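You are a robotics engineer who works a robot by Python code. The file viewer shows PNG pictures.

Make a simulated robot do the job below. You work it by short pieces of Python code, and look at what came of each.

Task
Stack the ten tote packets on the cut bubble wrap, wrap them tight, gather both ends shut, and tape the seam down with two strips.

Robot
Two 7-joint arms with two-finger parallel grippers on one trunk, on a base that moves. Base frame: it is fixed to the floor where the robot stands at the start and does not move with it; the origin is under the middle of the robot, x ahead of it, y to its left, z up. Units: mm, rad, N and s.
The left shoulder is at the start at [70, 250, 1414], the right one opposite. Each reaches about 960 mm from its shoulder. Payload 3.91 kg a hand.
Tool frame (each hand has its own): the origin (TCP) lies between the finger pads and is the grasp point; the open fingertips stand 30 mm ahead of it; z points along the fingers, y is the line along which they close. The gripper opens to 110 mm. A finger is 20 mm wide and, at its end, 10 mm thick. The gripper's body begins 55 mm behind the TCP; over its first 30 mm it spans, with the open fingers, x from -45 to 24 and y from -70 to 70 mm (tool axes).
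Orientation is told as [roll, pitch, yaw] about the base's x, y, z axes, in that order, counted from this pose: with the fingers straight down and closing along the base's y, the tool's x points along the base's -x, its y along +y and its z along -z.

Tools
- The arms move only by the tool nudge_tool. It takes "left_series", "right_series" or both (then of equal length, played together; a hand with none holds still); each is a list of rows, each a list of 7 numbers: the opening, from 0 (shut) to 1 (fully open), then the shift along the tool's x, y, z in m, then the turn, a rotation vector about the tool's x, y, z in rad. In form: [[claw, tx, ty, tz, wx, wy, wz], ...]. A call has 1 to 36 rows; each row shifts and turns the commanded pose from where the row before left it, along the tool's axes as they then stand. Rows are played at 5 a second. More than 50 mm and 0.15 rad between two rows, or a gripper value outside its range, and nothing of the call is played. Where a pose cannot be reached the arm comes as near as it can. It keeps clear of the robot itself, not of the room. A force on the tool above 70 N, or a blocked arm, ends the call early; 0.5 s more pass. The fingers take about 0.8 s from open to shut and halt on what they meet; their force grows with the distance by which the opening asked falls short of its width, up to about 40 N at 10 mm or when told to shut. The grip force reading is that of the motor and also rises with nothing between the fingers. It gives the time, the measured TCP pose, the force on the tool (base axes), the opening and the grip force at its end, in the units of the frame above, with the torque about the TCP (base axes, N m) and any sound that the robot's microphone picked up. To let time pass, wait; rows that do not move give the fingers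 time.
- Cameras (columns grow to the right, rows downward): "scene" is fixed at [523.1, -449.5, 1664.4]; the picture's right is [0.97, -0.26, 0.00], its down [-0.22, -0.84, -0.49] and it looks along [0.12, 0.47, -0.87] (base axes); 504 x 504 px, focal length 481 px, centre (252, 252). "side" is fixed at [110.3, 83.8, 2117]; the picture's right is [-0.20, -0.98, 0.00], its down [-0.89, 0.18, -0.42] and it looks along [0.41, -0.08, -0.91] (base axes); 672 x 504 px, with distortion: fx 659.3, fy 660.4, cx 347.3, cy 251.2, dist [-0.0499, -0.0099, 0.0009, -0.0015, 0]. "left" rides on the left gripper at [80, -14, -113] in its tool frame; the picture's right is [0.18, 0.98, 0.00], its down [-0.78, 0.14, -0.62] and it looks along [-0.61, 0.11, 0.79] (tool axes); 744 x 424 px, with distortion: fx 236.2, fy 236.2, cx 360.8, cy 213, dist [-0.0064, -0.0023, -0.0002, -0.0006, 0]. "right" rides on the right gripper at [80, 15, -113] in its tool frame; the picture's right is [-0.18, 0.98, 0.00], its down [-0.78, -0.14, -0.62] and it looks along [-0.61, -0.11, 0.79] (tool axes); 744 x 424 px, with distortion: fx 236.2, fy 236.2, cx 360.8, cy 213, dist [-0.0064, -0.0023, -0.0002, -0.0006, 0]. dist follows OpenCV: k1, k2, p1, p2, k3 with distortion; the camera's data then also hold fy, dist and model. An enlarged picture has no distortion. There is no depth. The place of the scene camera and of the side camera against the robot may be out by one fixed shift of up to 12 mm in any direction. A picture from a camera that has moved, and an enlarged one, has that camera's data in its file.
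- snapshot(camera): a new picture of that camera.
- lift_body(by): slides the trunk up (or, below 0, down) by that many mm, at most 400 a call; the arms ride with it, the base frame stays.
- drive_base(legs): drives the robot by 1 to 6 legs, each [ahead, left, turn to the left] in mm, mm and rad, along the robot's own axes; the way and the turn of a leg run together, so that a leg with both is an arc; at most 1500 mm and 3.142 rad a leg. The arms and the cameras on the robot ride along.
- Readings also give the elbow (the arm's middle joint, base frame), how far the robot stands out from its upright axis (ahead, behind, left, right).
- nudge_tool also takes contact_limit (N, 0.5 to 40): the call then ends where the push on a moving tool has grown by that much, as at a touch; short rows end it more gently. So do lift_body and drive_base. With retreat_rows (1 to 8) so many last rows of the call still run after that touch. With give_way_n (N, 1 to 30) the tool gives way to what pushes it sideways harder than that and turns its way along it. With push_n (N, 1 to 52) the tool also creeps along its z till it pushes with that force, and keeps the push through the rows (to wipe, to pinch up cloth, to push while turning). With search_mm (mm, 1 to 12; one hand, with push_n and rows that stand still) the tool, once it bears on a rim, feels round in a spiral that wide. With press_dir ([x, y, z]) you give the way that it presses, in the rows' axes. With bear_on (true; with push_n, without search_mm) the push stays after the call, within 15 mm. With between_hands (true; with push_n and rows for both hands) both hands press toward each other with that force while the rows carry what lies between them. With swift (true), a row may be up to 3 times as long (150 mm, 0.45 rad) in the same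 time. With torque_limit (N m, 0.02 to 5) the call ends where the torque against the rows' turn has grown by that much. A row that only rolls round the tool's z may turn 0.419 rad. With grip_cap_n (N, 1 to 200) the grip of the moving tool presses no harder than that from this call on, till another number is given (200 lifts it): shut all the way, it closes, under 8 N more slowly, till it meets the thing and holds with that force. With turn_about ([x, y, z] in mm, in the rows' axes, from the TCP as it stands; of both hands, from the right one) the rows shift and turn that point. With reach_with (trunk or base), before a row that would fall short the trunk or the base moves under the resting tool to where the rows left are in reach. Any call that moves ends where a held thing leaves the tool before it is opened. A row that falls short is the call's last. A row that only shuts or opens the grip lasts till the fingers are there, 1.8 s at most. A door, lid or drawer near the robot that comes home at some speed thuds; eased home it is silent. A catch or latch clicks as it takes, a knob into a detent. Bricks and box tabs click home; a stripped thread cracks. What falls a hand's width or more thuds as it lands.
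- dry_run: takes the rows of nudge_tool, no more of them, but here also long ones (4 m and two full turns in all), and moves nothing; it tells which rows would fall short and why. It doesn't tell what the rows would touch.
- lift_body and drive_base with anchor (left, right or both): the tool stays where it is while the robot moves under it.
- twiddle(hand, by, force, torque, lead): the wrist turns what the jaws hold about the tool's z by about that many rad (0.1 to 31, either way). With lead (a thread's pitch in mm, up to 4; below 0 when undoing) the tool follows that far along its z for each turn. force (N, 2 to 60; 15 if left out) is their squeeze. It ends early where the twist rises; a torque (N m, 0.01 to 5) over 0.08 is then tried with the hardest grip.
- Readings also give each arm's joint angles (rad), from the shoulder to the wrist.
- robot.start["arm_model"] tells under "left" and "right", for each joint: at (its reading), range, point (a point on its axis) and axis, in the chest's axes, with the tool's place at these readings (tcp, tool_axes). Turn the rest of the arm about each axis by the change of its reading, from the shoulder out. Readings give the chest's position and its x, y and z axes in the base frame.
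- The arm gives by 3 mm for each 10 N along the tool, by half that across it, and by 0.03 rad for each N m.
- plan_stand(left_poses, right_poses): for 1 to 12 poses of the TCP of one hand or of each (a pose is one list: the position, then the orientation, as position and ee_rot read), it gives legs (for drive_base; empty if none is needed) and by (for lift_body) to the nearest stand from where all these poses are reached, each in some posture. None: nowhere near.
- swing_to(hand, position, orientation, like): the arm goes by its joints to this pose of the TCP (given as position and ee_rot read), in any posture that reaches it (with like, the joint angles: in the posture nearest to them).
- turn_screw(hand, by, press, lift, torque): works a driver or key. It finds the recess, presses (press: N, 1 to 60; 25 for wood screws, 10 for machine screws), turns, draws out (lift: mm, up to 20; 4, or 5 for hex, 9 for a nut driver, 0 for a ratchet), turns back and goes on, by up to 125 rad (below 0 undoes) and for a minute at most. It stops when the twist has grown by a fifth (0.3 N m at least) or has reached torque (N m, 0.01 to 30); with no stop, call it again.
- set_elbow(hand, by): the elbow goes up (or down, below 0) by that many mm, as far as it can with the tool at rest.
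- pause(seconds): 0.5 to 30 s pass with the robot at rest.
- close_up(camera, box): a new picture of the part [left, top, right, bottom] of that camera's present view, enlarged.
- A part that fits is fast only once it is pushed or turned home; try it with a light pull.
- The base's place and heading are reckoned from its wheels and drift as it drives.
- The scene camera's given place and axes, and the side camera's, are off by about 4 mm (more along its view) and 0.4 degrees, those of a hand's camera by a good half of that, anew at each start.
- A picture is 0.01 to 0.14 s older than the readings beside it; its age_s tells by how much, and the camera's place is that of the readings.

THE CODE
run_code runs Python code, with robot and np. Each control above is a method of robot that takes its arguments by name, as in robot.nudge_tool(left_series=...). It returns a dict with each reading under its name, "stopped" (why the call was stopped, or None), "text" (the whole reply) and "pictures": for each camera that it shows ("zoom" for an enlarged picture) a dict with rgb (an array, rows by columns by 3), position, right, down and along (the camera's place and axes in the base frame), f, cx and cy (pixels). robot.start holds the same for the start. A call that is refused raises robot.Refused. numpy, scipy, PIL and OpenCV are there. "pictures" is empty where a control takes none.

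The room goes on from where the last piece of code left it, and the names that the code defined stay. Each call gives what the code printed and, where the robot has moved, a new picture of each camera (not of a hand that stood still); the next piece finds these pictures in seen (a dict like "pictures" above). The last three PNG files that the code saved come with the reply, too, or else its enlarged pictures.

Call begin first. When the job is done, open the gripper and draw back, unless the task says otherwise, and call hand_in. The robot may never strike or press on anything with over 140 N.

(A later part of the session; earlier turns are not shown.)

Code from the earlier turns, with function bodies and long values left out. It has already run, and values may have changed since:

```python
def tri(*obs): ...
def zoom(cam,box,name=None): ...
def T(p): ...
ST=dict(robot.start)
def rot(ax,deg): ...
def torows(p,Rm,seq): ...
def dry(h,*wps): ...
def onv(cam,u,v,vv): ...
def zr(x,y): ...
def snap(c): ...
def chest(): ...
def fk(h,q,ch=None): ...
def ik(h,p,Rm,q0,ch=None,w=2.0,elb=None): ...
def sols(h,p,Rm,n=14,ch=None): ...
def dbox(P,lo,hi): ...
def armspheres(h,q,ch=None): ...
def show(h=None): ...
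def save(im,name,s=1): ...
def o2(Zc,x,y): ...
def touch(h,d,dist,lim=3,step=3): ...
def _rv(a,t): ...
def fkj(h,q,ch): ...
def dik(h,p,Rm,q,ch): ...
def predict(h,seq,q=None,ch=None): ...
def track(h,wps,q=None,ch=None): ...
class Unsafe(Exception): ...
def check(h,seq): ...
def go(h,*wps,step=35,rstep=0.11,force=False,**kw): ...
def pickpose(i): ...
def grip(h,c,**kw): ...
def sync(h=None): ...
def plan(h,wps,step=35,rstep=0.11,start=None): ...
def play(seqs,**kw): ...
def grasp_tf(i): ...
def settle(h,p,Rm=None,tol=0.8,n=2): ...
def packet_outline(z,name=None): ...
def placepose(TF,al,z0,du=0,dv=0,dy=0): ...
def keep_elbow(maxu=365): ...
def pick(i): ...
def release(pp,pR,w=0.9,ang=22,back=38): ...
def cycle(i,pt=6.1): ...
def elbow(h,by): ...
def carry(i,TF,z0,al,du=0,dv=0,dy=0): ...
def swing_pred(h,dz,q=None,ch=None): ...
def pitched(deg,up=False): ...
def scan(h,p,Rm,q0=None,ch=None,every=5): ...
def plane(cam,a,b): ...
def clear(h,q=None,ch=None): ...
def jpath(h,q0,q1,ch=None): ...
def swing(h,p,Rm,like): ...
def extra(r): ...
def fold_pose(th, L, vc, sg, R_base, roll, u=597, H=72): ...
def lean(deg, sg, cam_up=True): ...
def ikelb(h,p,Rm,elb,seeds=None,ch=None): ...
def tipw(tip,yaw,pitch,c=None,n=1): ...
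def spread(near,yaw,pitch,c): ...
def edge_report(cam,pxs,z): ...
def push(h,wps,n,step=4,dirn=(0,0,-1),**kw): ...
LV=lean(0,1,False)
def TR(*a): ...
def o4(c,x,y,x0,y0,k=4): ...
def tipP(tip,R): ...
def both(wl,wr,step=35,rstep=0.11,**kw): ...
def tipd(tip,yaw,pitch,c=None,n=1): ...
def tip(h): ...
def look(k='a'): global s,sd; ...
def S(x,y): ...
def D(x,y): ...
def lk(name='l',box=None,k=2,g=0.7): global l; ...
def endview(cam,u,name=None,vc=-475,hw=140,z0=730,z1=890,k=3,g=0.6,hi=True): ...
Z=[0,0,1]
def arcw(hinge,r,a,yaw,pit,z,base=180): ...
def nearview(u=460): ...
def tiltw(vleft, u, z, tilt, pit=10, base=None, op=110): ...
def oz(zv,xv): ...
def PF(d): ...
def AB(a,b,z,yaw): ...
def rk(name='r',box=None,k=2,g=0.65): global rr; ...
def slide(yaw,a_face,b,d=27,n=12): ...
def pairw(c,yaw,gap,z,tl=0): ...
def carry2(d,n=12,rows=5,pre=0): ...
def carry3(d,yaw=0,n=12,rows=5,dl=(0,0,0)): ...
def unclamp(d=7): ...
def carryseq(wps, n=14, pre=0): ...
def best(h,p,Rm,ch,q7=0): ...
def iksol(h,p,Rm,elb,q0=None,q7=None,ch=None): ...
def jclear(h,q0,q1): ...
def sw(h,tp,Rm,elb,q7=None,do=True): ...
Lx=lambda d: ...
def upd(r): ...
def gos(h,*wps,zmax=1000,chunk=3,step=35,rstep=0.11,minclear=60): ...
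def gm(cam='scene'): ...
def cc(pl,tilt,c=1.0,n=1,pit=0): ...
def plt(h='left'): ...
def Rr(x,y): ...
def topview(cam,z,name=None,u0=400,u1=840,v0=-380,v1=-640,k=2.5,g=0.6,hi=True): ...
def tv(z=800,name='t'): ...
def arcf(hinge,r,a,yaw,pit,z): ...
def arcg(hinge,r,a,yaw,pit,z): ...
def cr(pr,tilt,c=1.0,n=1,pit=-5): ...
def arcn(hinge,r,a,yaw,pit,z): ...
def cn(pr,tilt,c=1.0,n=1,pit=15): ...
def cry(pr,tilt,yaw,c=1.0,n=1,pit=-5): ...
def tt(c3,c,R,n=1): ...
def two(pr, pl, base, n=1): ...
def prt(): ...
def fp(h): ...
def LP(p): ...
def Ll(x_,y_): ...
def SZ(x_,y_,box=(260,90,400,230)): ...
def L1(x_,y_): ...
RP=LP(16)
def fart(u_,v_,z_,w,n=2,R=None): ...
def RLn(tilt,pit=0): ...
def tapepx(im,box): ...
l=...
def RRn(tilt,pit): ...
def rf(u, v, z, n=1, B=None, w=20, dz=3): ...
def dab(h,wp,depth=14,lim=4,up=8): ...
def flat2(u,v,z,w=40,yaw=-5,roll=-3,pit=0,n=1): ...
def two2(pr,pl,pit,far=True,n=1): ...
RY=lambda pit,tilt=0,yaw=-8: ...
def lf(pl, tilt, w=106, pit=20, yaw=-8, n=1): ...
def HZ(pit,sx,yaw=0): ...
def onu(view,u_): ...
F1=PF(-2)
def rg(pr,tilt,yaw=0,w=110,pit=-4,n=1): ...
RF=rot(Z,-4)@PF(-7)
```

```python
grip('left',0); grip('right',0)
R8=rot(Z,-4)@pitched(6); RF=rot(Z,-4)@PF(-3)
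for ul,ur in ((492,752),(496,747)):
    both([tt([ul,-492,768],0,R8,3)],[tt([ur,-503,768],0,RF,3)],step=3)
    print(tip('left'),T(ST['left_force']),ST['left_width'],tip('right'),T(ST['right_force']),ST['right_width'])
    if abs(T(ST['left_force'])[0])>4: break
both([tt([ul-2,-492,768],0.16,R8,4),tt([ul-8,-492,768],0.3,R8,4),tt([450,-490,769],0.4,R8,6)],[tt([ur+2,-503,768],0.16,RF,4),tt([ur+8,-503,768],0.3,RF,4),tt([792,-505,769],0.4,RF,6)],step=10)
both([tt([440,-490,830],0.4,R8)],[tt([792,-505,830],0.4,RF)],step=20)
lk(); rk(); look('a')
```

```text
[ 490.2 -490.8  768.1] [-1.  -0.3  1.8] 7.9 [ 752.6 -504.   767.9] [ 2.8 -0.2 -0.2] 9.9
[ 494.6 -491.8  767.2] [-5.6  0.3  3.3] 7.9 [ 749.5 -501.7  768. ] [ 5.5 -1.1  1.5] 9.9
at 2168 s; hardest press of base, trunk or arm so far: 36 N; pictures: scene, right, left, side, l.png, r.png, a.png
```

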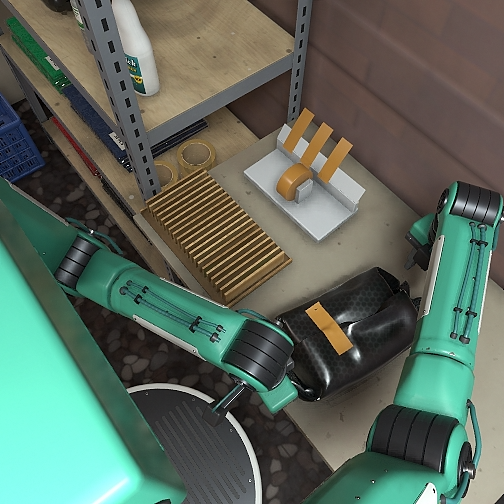

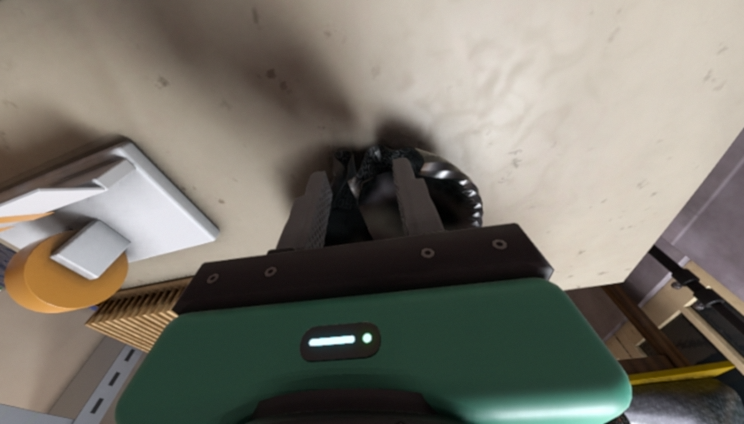

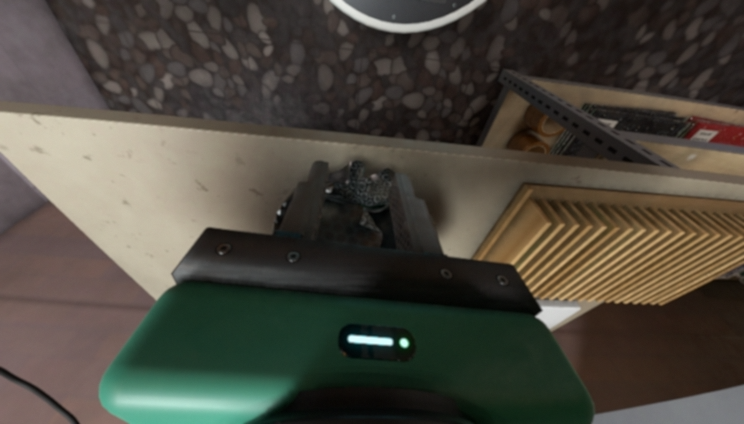

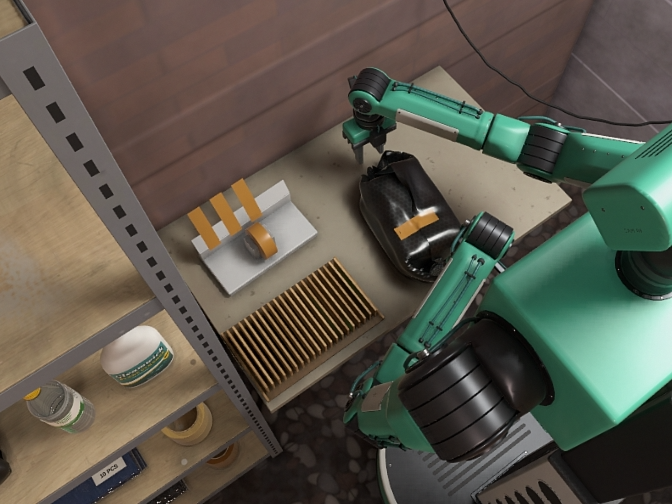

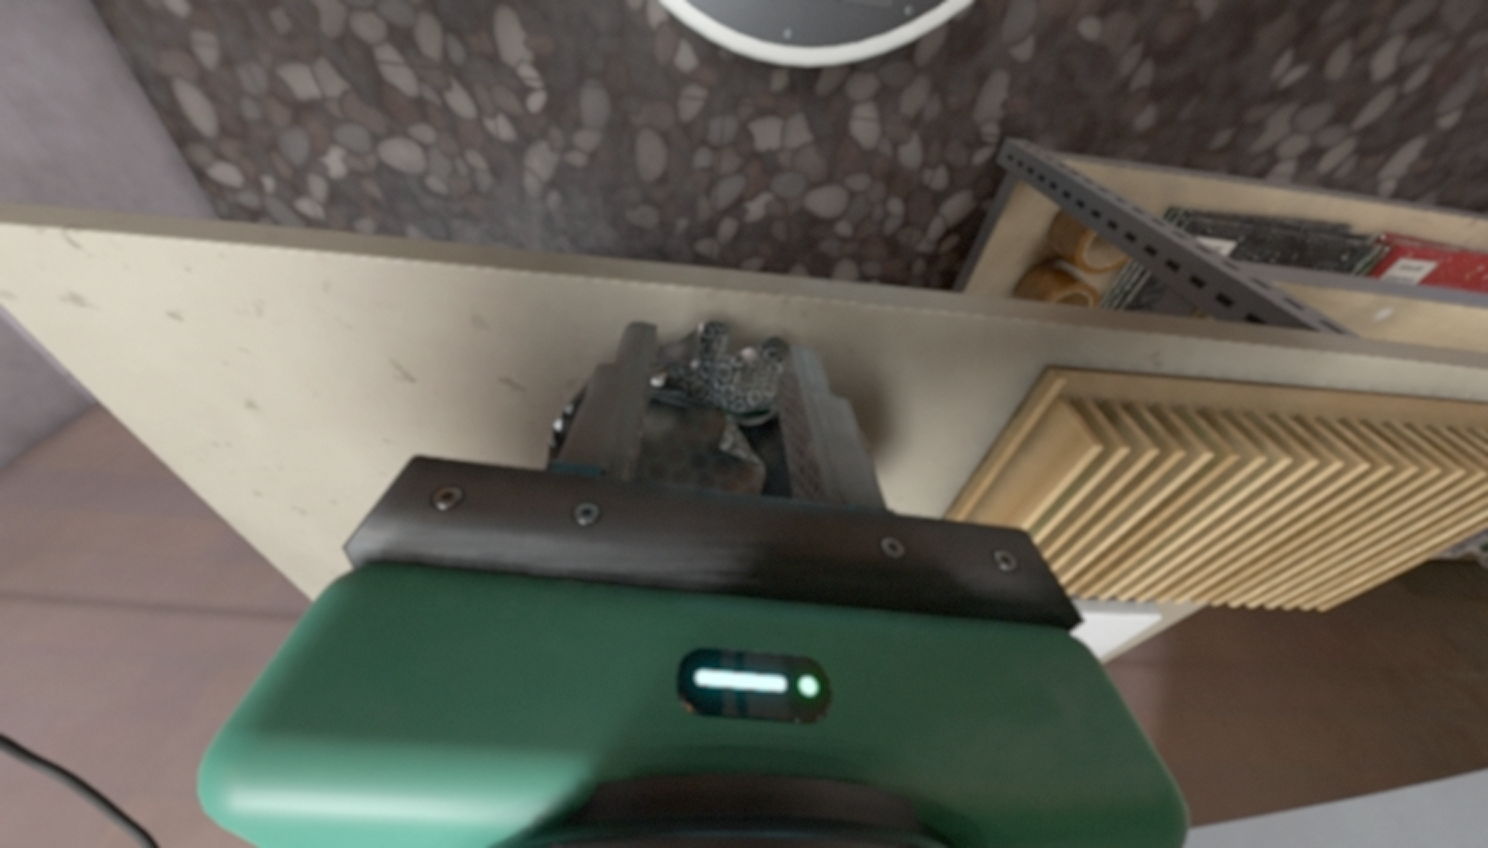

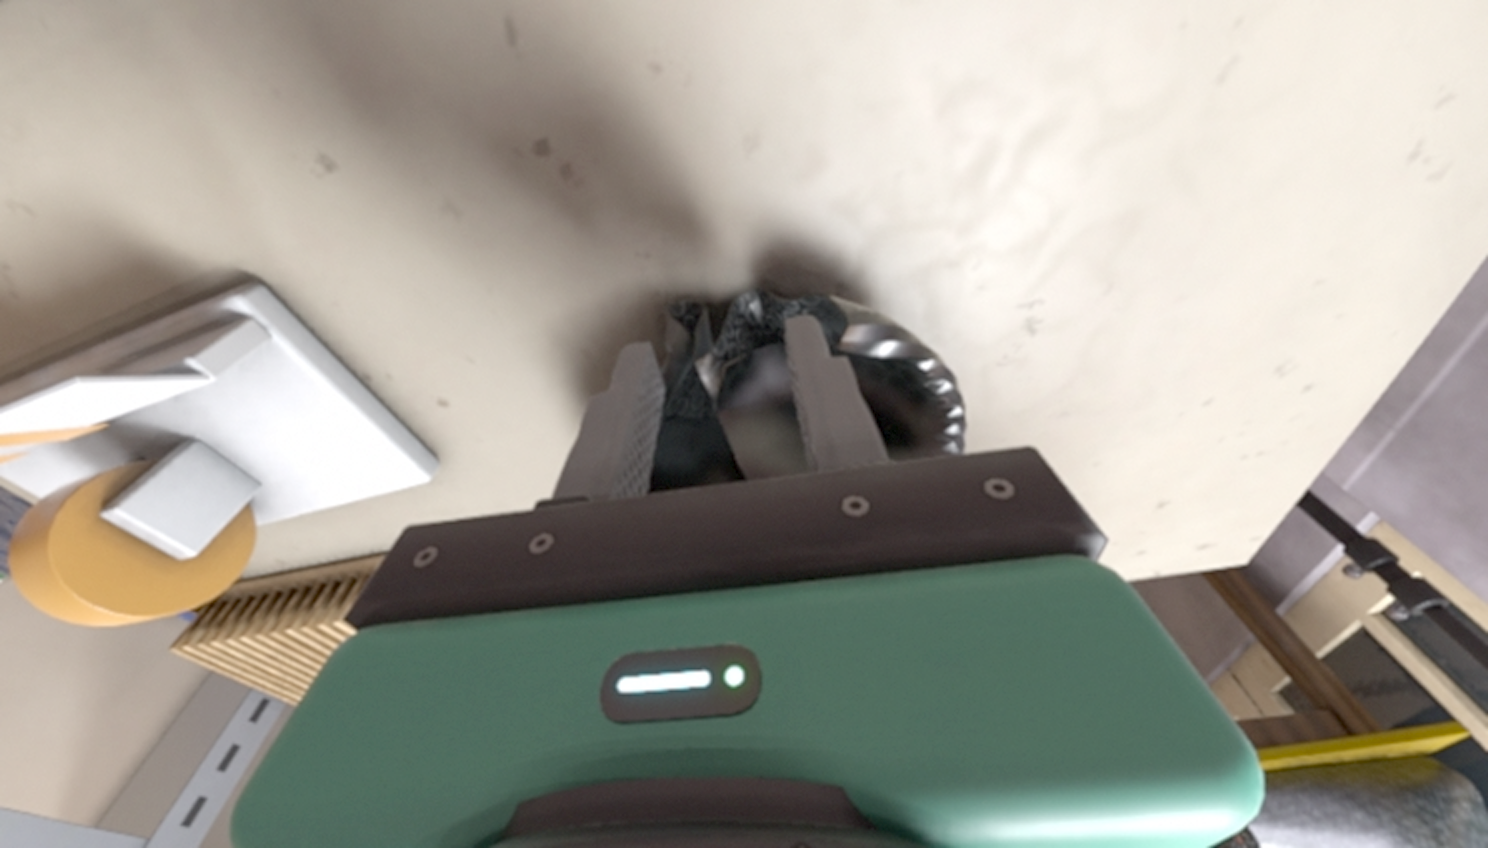

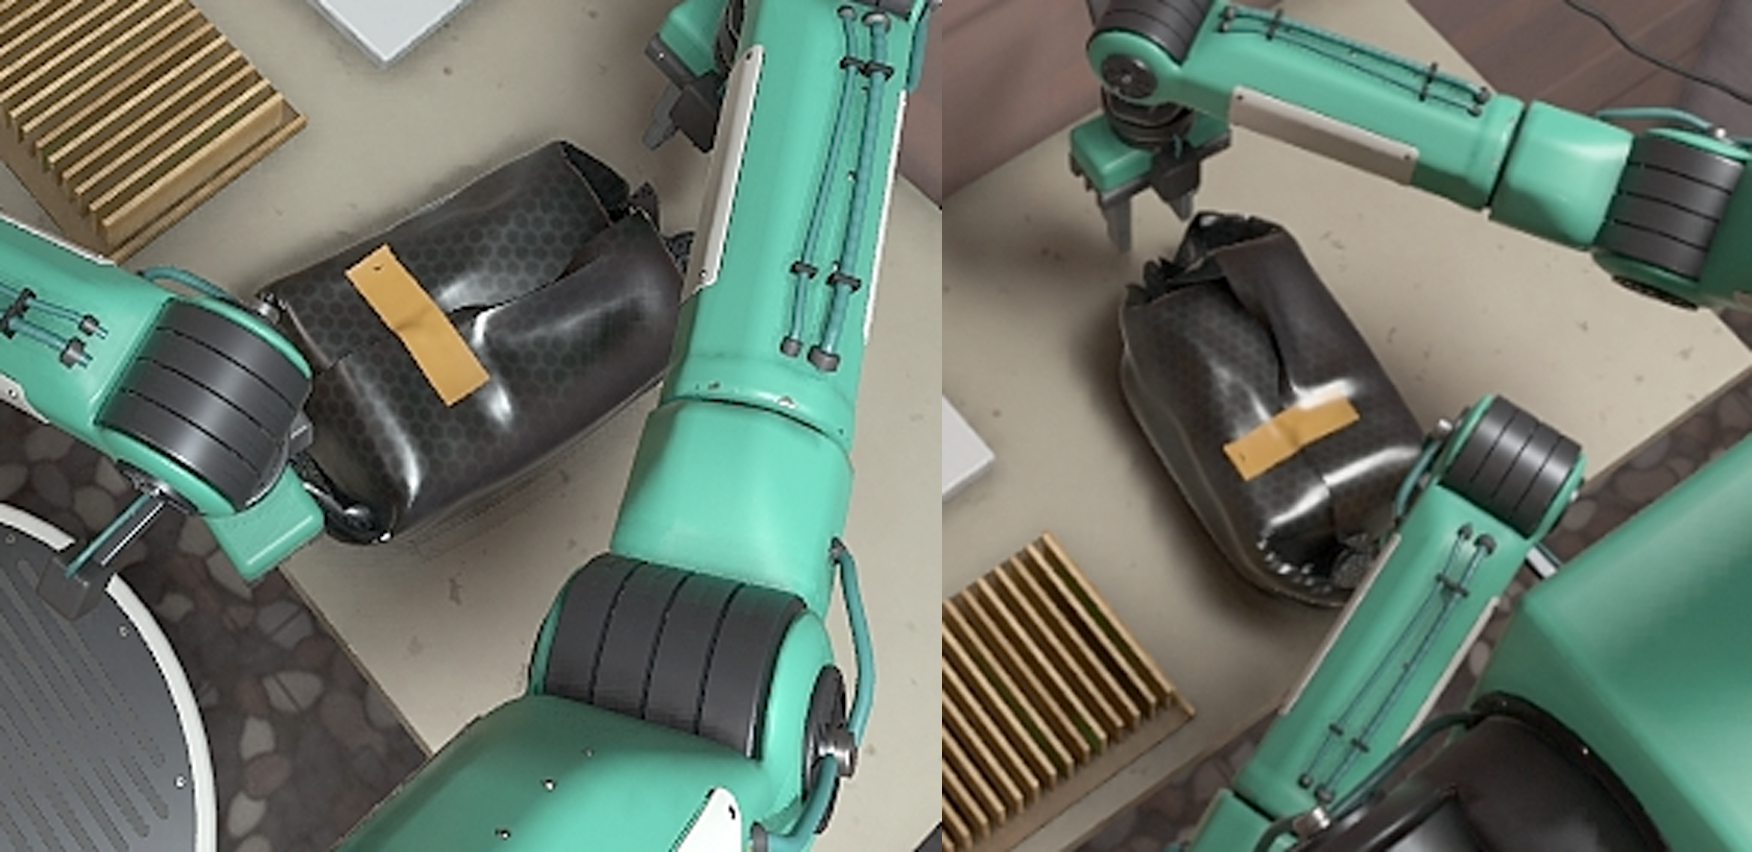

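```python
gos('right',tt([785,-520,900],0.4,RF),tt([735,-640,930],0.6,PF(-10)),zmax=1030)
gos('left',tt([440,-480,910],0.4,pitched(12)),tt([600,-335,918],0.4,pitched(25)),zmax=960)
show()
tv(840); look('a')
q=sw('left',[715,-215,928],LP(22),[340,-110,975],q7=-1.0,do=False)
for tp in ([863,-209,912],[885,-209,870]):
    Rm=LP(16); q,e=iksol('left',tipP(tp,Rm),Rm,np.array([380,-100,960.]),q0=q); print(tp,np.round(q,2).tolist(),round(e,1),np.round(fkj('left',q,chest())[2][3]),clear('left',q))
```

```text
left p [ 583.6 -334.3  946.7] z [0.42, -0.0, -0.91] y [-0.0, 1.0, -0.0] w 43.6 g 0.1 F [-0.4  0.7 -0.2] elb [307.3 -58.5 969.2] q [0.26, 0.34, -0.78, 2.14, 0.11, -1.77, 0.86] {}
right p [ 741.5 -639.7  960.2] z [-0.17, 0.0, -0.98] y [-0.0, -1.0, -0.0] w 65.8 g 0.1 F [ 0.  -0.2  0.2] elb [ 454.4 -805.  1058.3] q [0.71, 0.35, -0.59, 1.43, 0.74, -2.02, -2.6] {'cable': 90, 'wall': 75}
  sw [0.28, 0.21, -0.26, 1.89, 0.17, -1.73, -1.25] err 0.0 elb [ 322.5 -102.9  962.6] {'shelf': 110} tip range [ 595.4 -335.8  921.4] [ 715.  -215.   931.3]
[863, -209, 912] [0.65, 0.14, -0.28, 1.28, 0.22, -1.6, -1.35] 0.0 [ 452. -131. 1031.] {'shelf': 80, 'wall': 32}
[885, -209, 870] [0.69, 0.12, -0.3, 1.1, 0.23, -1.46, -1.36] 0.0 [ 463. -137. 1039.] {'shelf': 83, 'wall': 10}
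at 2178 s; hardest press of base, trunk or arm so far: 36 N; pictures: scene, right, left, side, t.png, a.png
```

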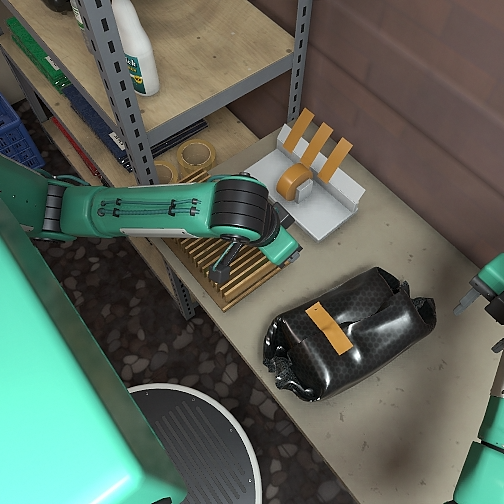

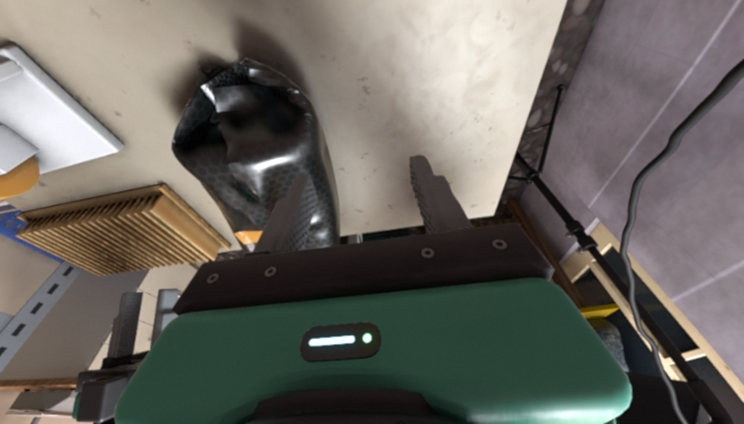

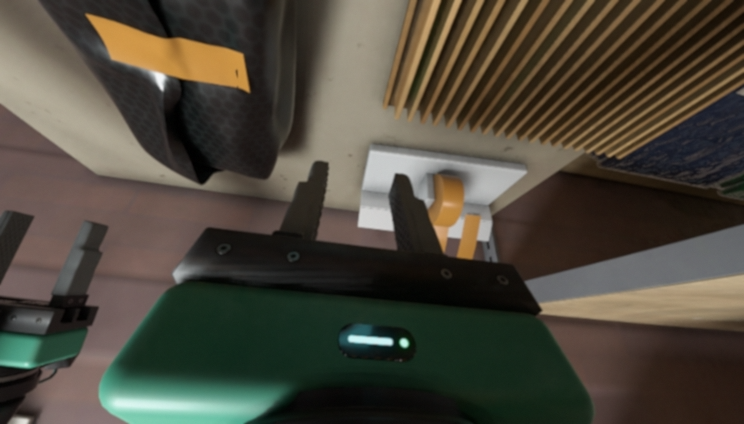

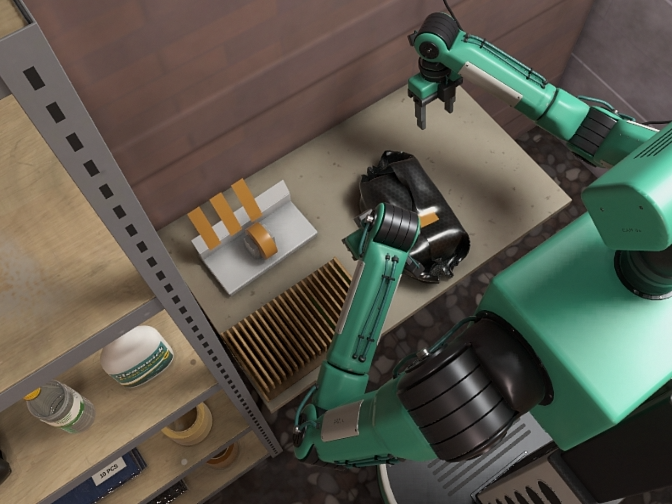

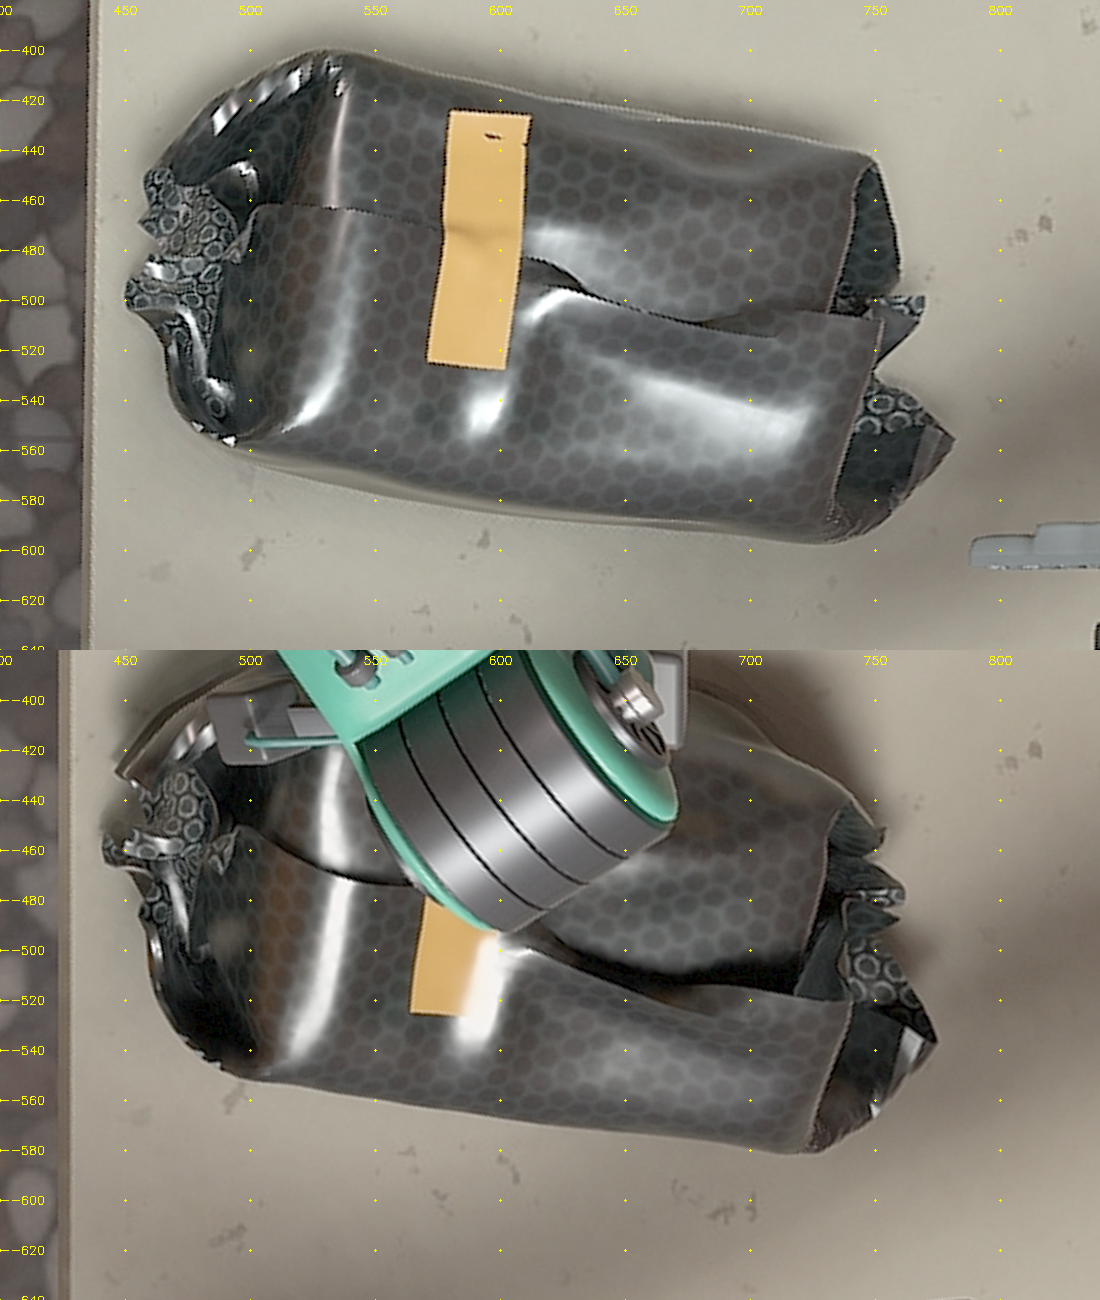

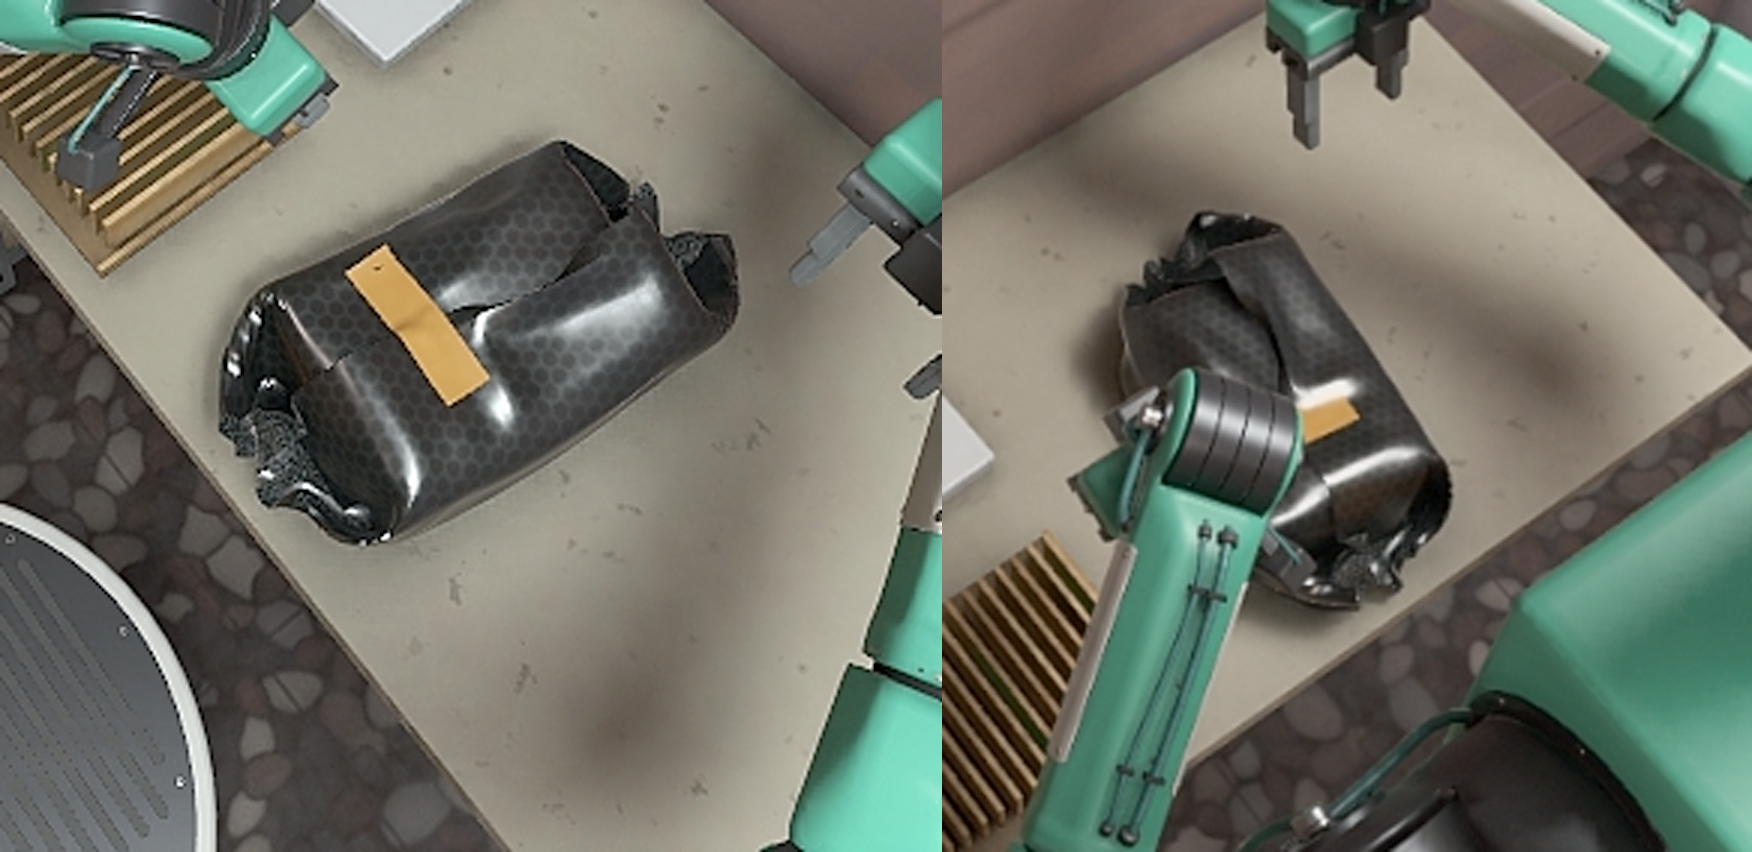

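```python
import inspect
show('left'); show('right')
look('a')
```

```text
left p [ 583.6 -334.3  946.7] z [0.42, -0.0, -0.91] y [-0.0, 1.0, -0.0] w 43.6 g 0.1 F [-0.4  0.7 -0.2] elb [307.3 -58.5 969.2] q [0.26, 0.34, -0.78, 2.14, 0.11, -1.77, 0.86] {}
right p [ 741.5 -639.7  960.2] z [-0.17, 0.0, -0.98] y [-0.0, -1.0, -0.0] w 65.8 g 0.1 F [ 0.  -0.2  0.2] elb [ 454.4 -805.  1058.3] q [0.71, 0.35, -0.59, 1.43, 0.74, -2.02, -2.6] {'cable': 90, 'wall': 75}
at 2178 s; hardest press of base, trunk or arm so far: 36 N; pictures: a.png
```

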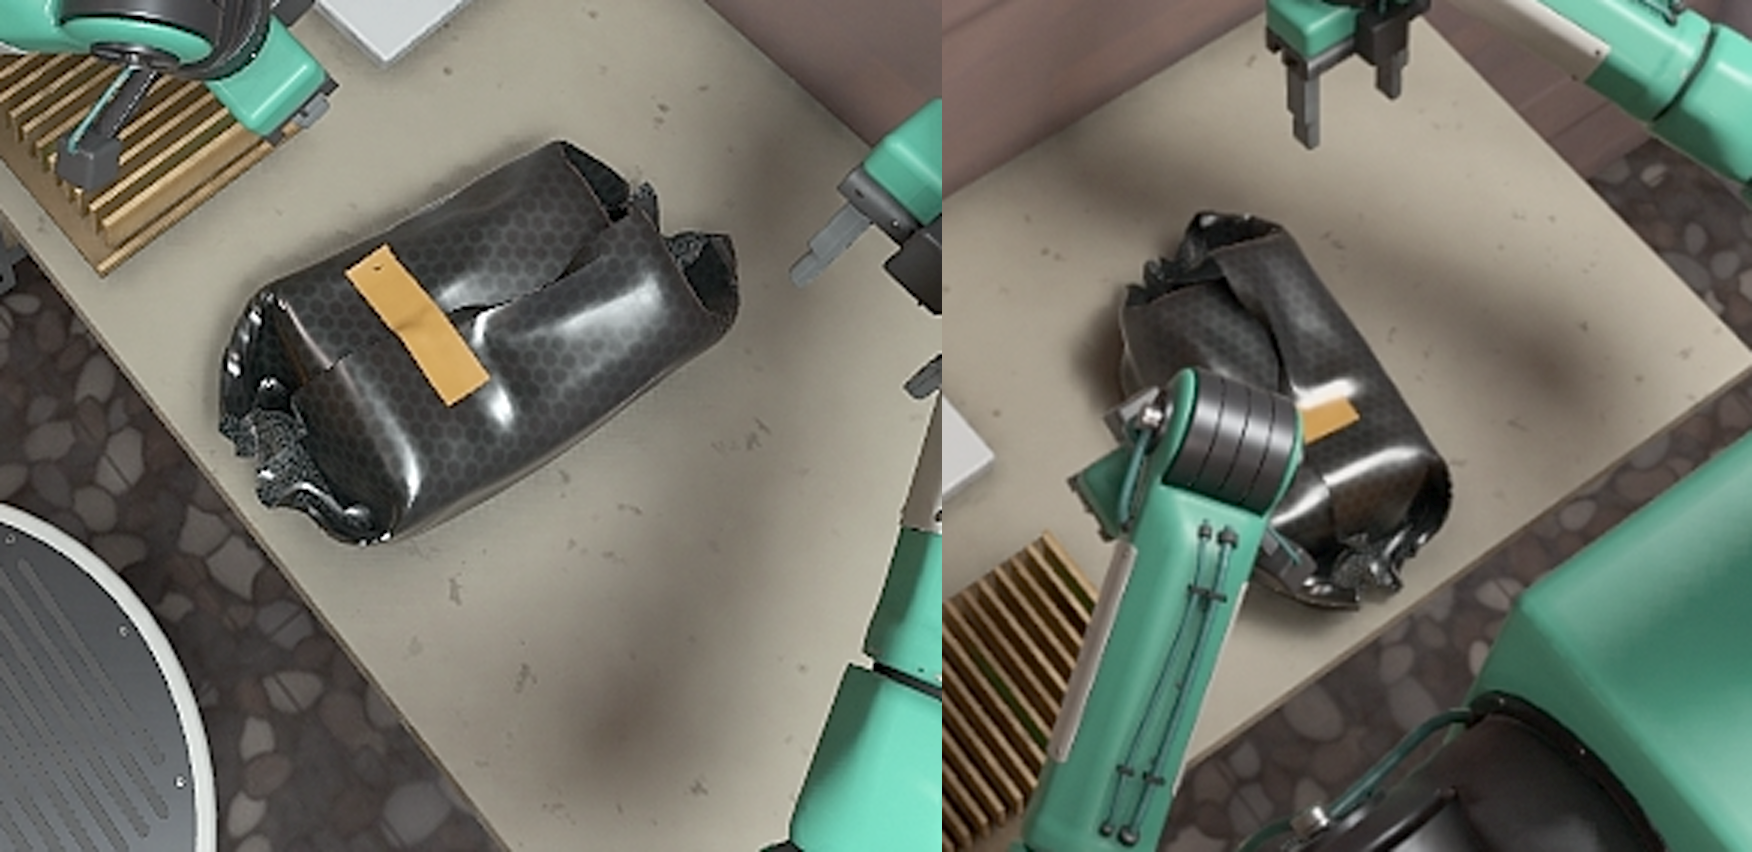

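```python
print('RP',np.round(RP,2).T.tolist(),'LV',np.round(LV,2).T.tolist())
sw('left',[715,-215,928],LP(22),[340,-110,975],q7=-1.0)
show('left')
```

```text
RP [[0.0, 1.0, 0.0], [0.96, 0.0, 0.28], [0.28, 0.0, -0.96]] LV [[-0.0, 1.0, 0.0], [1.0, 0.0, 0.0], [0.0, -0.0, -1.0]]
  sw [0.28, 0.21, -0.26, 1.89, 0.17, -1.73, -1.25] err 0.0 elb [ 322.5 -102.9  962.6] {'shelf': 110} tip range [ 595.4 -335.8  921.4] [ 715.  -215.   931.3]
left p [ 702.7 -215.7  956.1] z [0.38, 0.0, -0.93] y [0.93, -0.0, 0.38] w 43.6 g 0.0 F [-0.4 -0.1  0.6] elb [321.7 -89.4 962.1] q [0.28, 0.23, -0.29, 1.91, 0.19, -1.73, -1.22] {'shelf': 104}
at 2181 s; hardest press of base, trunk or arm so far: 36 N; pictures: scene, left, side
```

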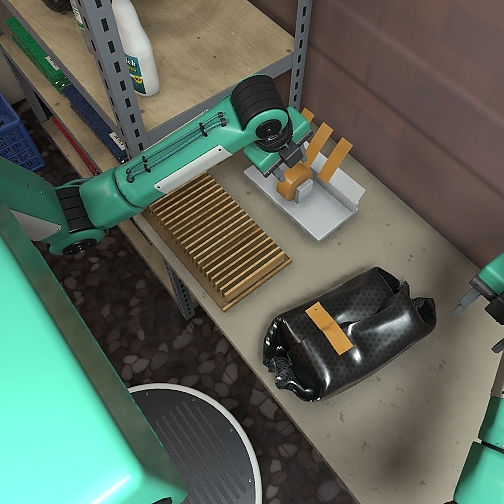

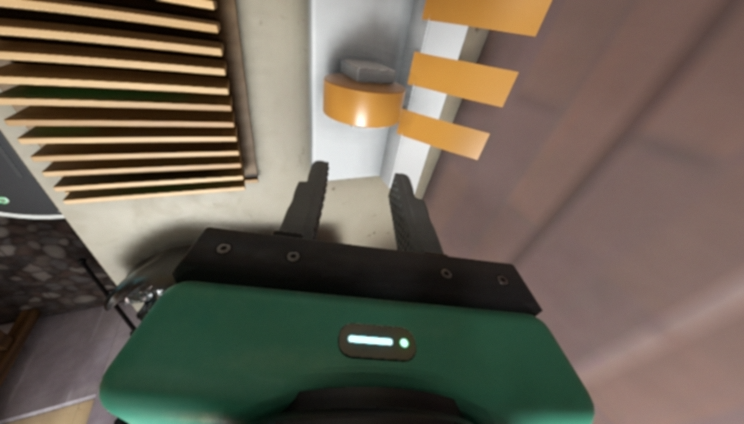

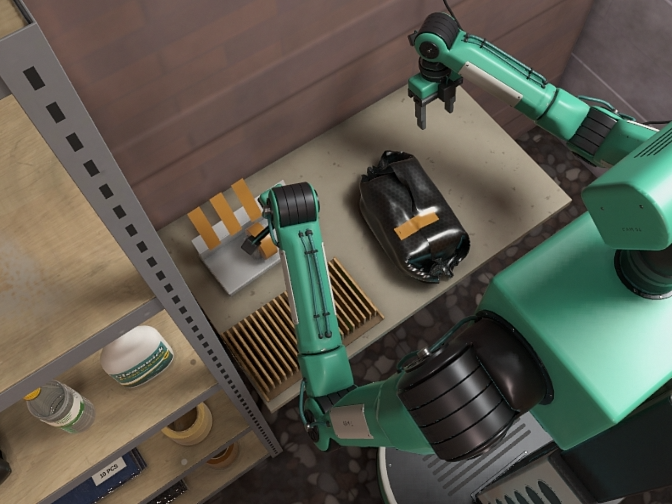

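```python
lk('l',box=[300,0,600,220],k=4)
z1=zoom('scene',[290,100,380,190],'z1.png')
z2=zoom('side',[180,160,290,270],'z2.png')
print(z1['rgb'].shape,z2['rgb'].shape)
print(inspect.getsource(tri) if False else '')
```

```text
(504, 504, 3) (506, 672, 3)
at 2181 s; hardest press of base, trunk or arm so far: 36 N; pictures: l.png, z1.png, z2.png
```

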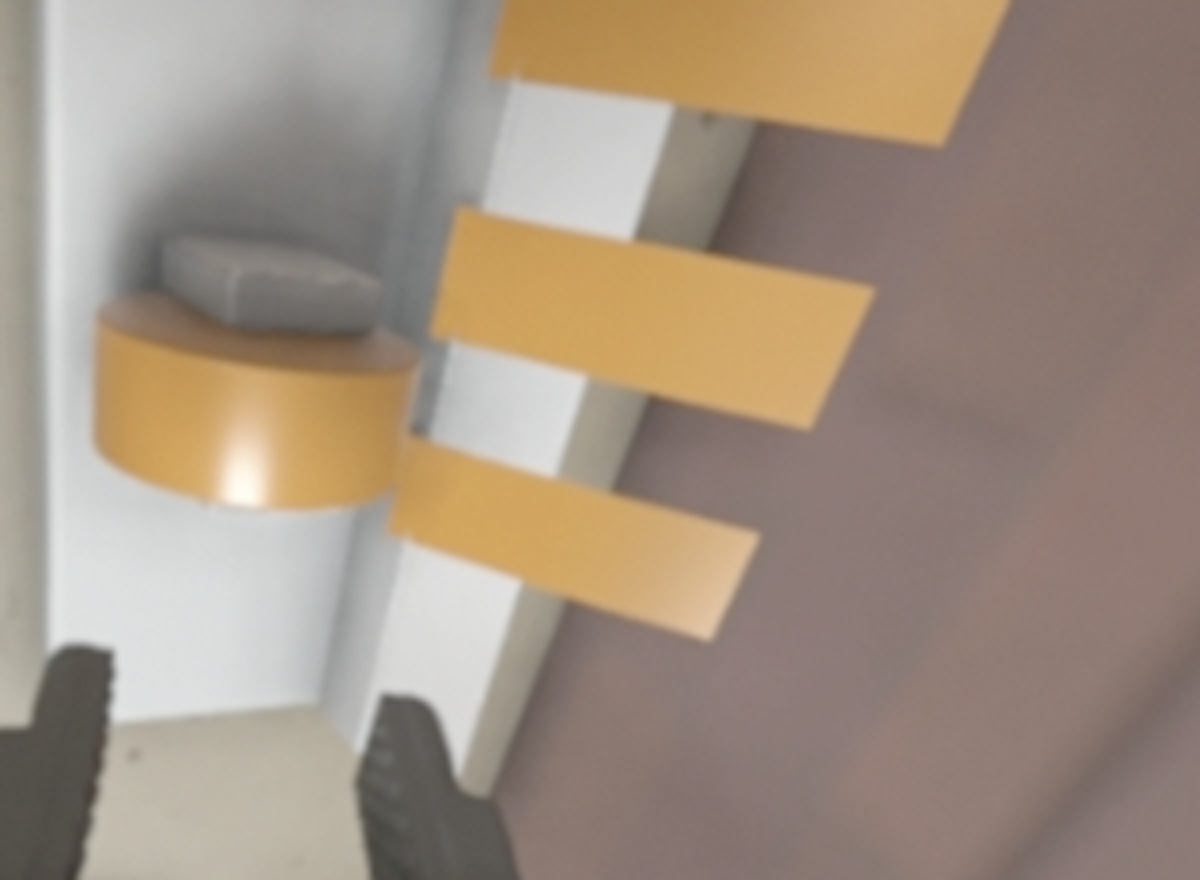

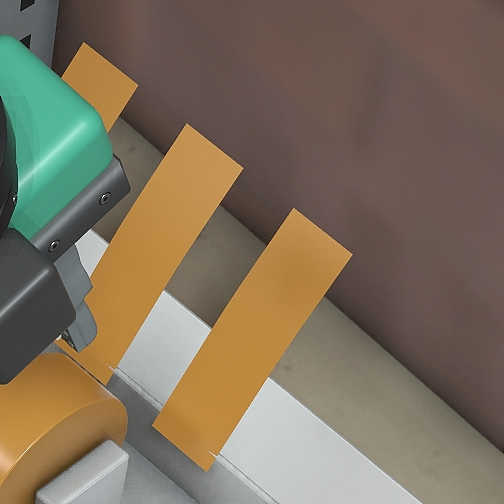

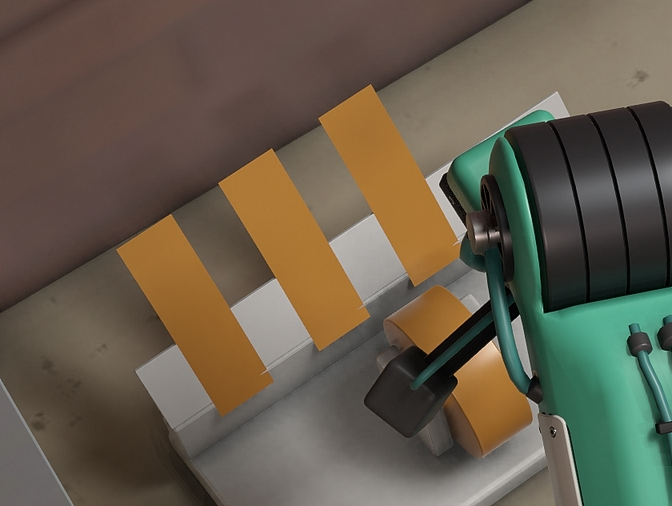

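```python
Lz=lambda a,b:(l,300+(a+0.5)/4-0.5,(b+0.5)/4-0.5)
print('top R',TR((z1,352,255),(z2,371,85)))
print('top L',TR((z1,294,208),(z2,319,119),Lz(942,146)))
print('top L (scene,left)',TR((z1,294,208),Lz(942,146)))
print('bot L',TR((z1,153,426),(z2,414,287),Lz(492,77)))
print('bot R',TR((z1,207,471),(z2,462,256)))
gos('left',tt([800,-210,925],44/110,LP(20),2),tt([850,-209,915],44/110,LP(16),2),zmax=975)
show('left');print(fp('left'))
lk('l')
```

```text
top R (array([ 883.5, -222.5,  887.1]), array([7.6, 7.6]))
top L (array([ 891. , -162. ,  872.3]), array([24.5, 32.3, 51.7]))
top L (scene,left) (array([1001.6, -108.2,  767.3]), array([17.2, 17.2]))
bot L (array([ 828.7, -164.6,  788.5]), array([23.6, 32. , 51. ]))
bot R (array([ 823.5, -223.4,  804.9]), array([7.7, 7.7]))
left p [ 841.4 -208.7  945.5] z [0.28, -0.0, -0.96] y [0.96, 0.0, 0.28] w 43.6 g 0.2 F [0.4 0.  0.4] elb [ 436.9 -132.9 1021. ] q [0.61, 0.12, -0.24, 1.36, 0.19, -1.65, -1.36] {'shelf': 88, 'wall': 48}
(array([ 828.7, -209. ,  910.7]), array([ 870.6, -208.8,  922.7]))
at 2184 s; hardest press of base, trunk or arm so far: 36 N; pictures: scene, left, side, l.png
```

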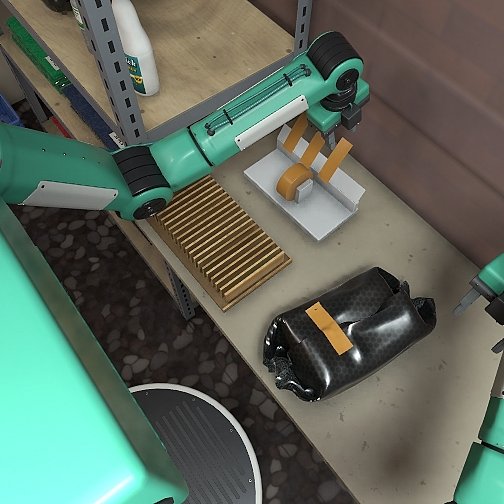

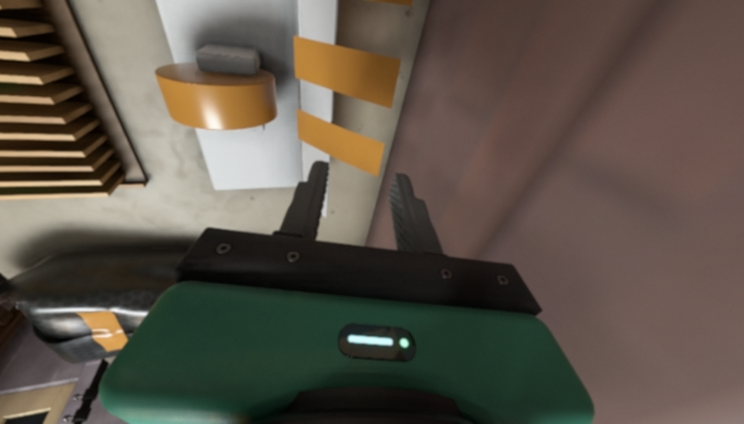

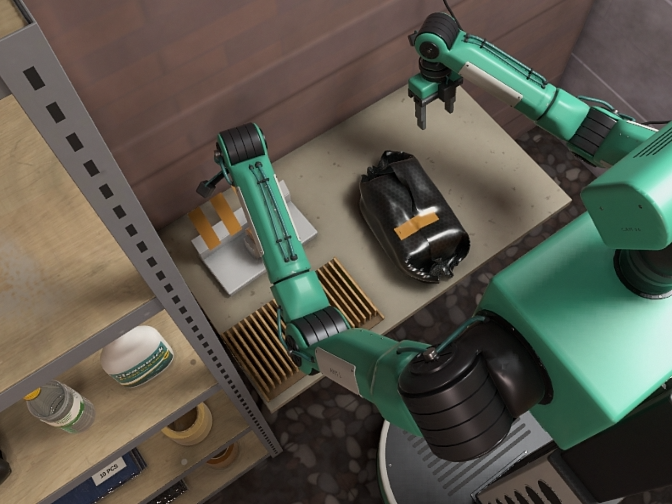

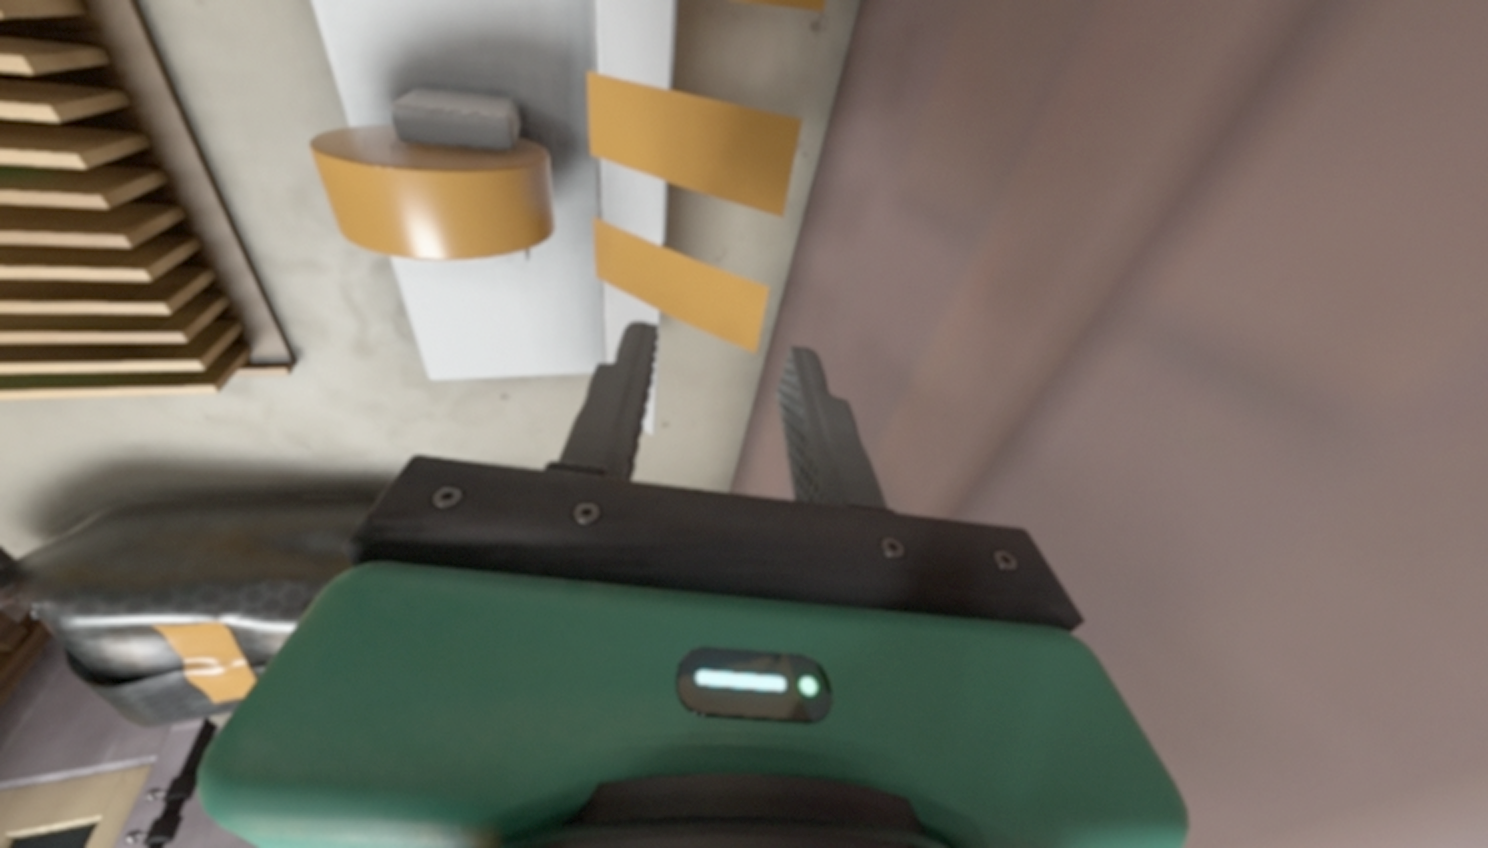

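```python
print('top L',TR((z1,294,208),Ll(768,287)), TR((z2,319,119),Ll(768,287)))
print('top R',TR((z1,352,255),Ll(758,352)), TR((z2,371,85),Ll(758,352)))
print('bot L',TR((z1,153,426),Ll(595,219)), TR((z2,414,287),Ll(595,219)))
print('bot R',TR((z1,207,471),Ll(597,276)), TR((z2,462,256),Ll(597,276)))
l_prev=l
gos('left',tt([856,-209,902],44/110,LP(16),2),zmax=1030)
lk('l'); print(fp('left')); show('left')
```

```text
top L (array([ 878.4, -194.7,  893. ]), array([7.7, 7.7])) (array([ 867. , -188.7,  898.4]), array([0.6, 0.6]))
top R (array([ 881.9, -224. ,  890.4]), array([6.9, 6.9])) (array([ 873.1, -219.5,  891.3]), array([0.8, 0.8]))
bot L (array([ 817.3, -198.2,  819.7]), array([4.8, 4.8])) (array([ 813.4, -195.5,  808.8]), array([3., 3.]))
bot R (array([ 819.6, -226.3,  816.8]), array([5.4, 5.4])) (array([ 814.5, -223.3,  809.2]), array([2.8, 2.8]))
(array([ 834.8, -208.6,  895.6]), array([ 876.7, -208.4,  907.5]))
left p [ 847.5 -208.4  930.4] z [0.27, -0.0, -0.96] y [0.96, 0.0, 0.27] w 43.6 g 0.1 F [ 0.2  0.7 -0.3] elb [ 437.6 -134.5 1021.1] q [0.61, 0.12, -0.24, 1.31, 0.19, -1.61, -1.36] {'shelf': 89, 'wall': 43}
at 2185 s; hardest press of base, trunk or arm so far: 36 N; pictures: scene, left, side, l.png
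```

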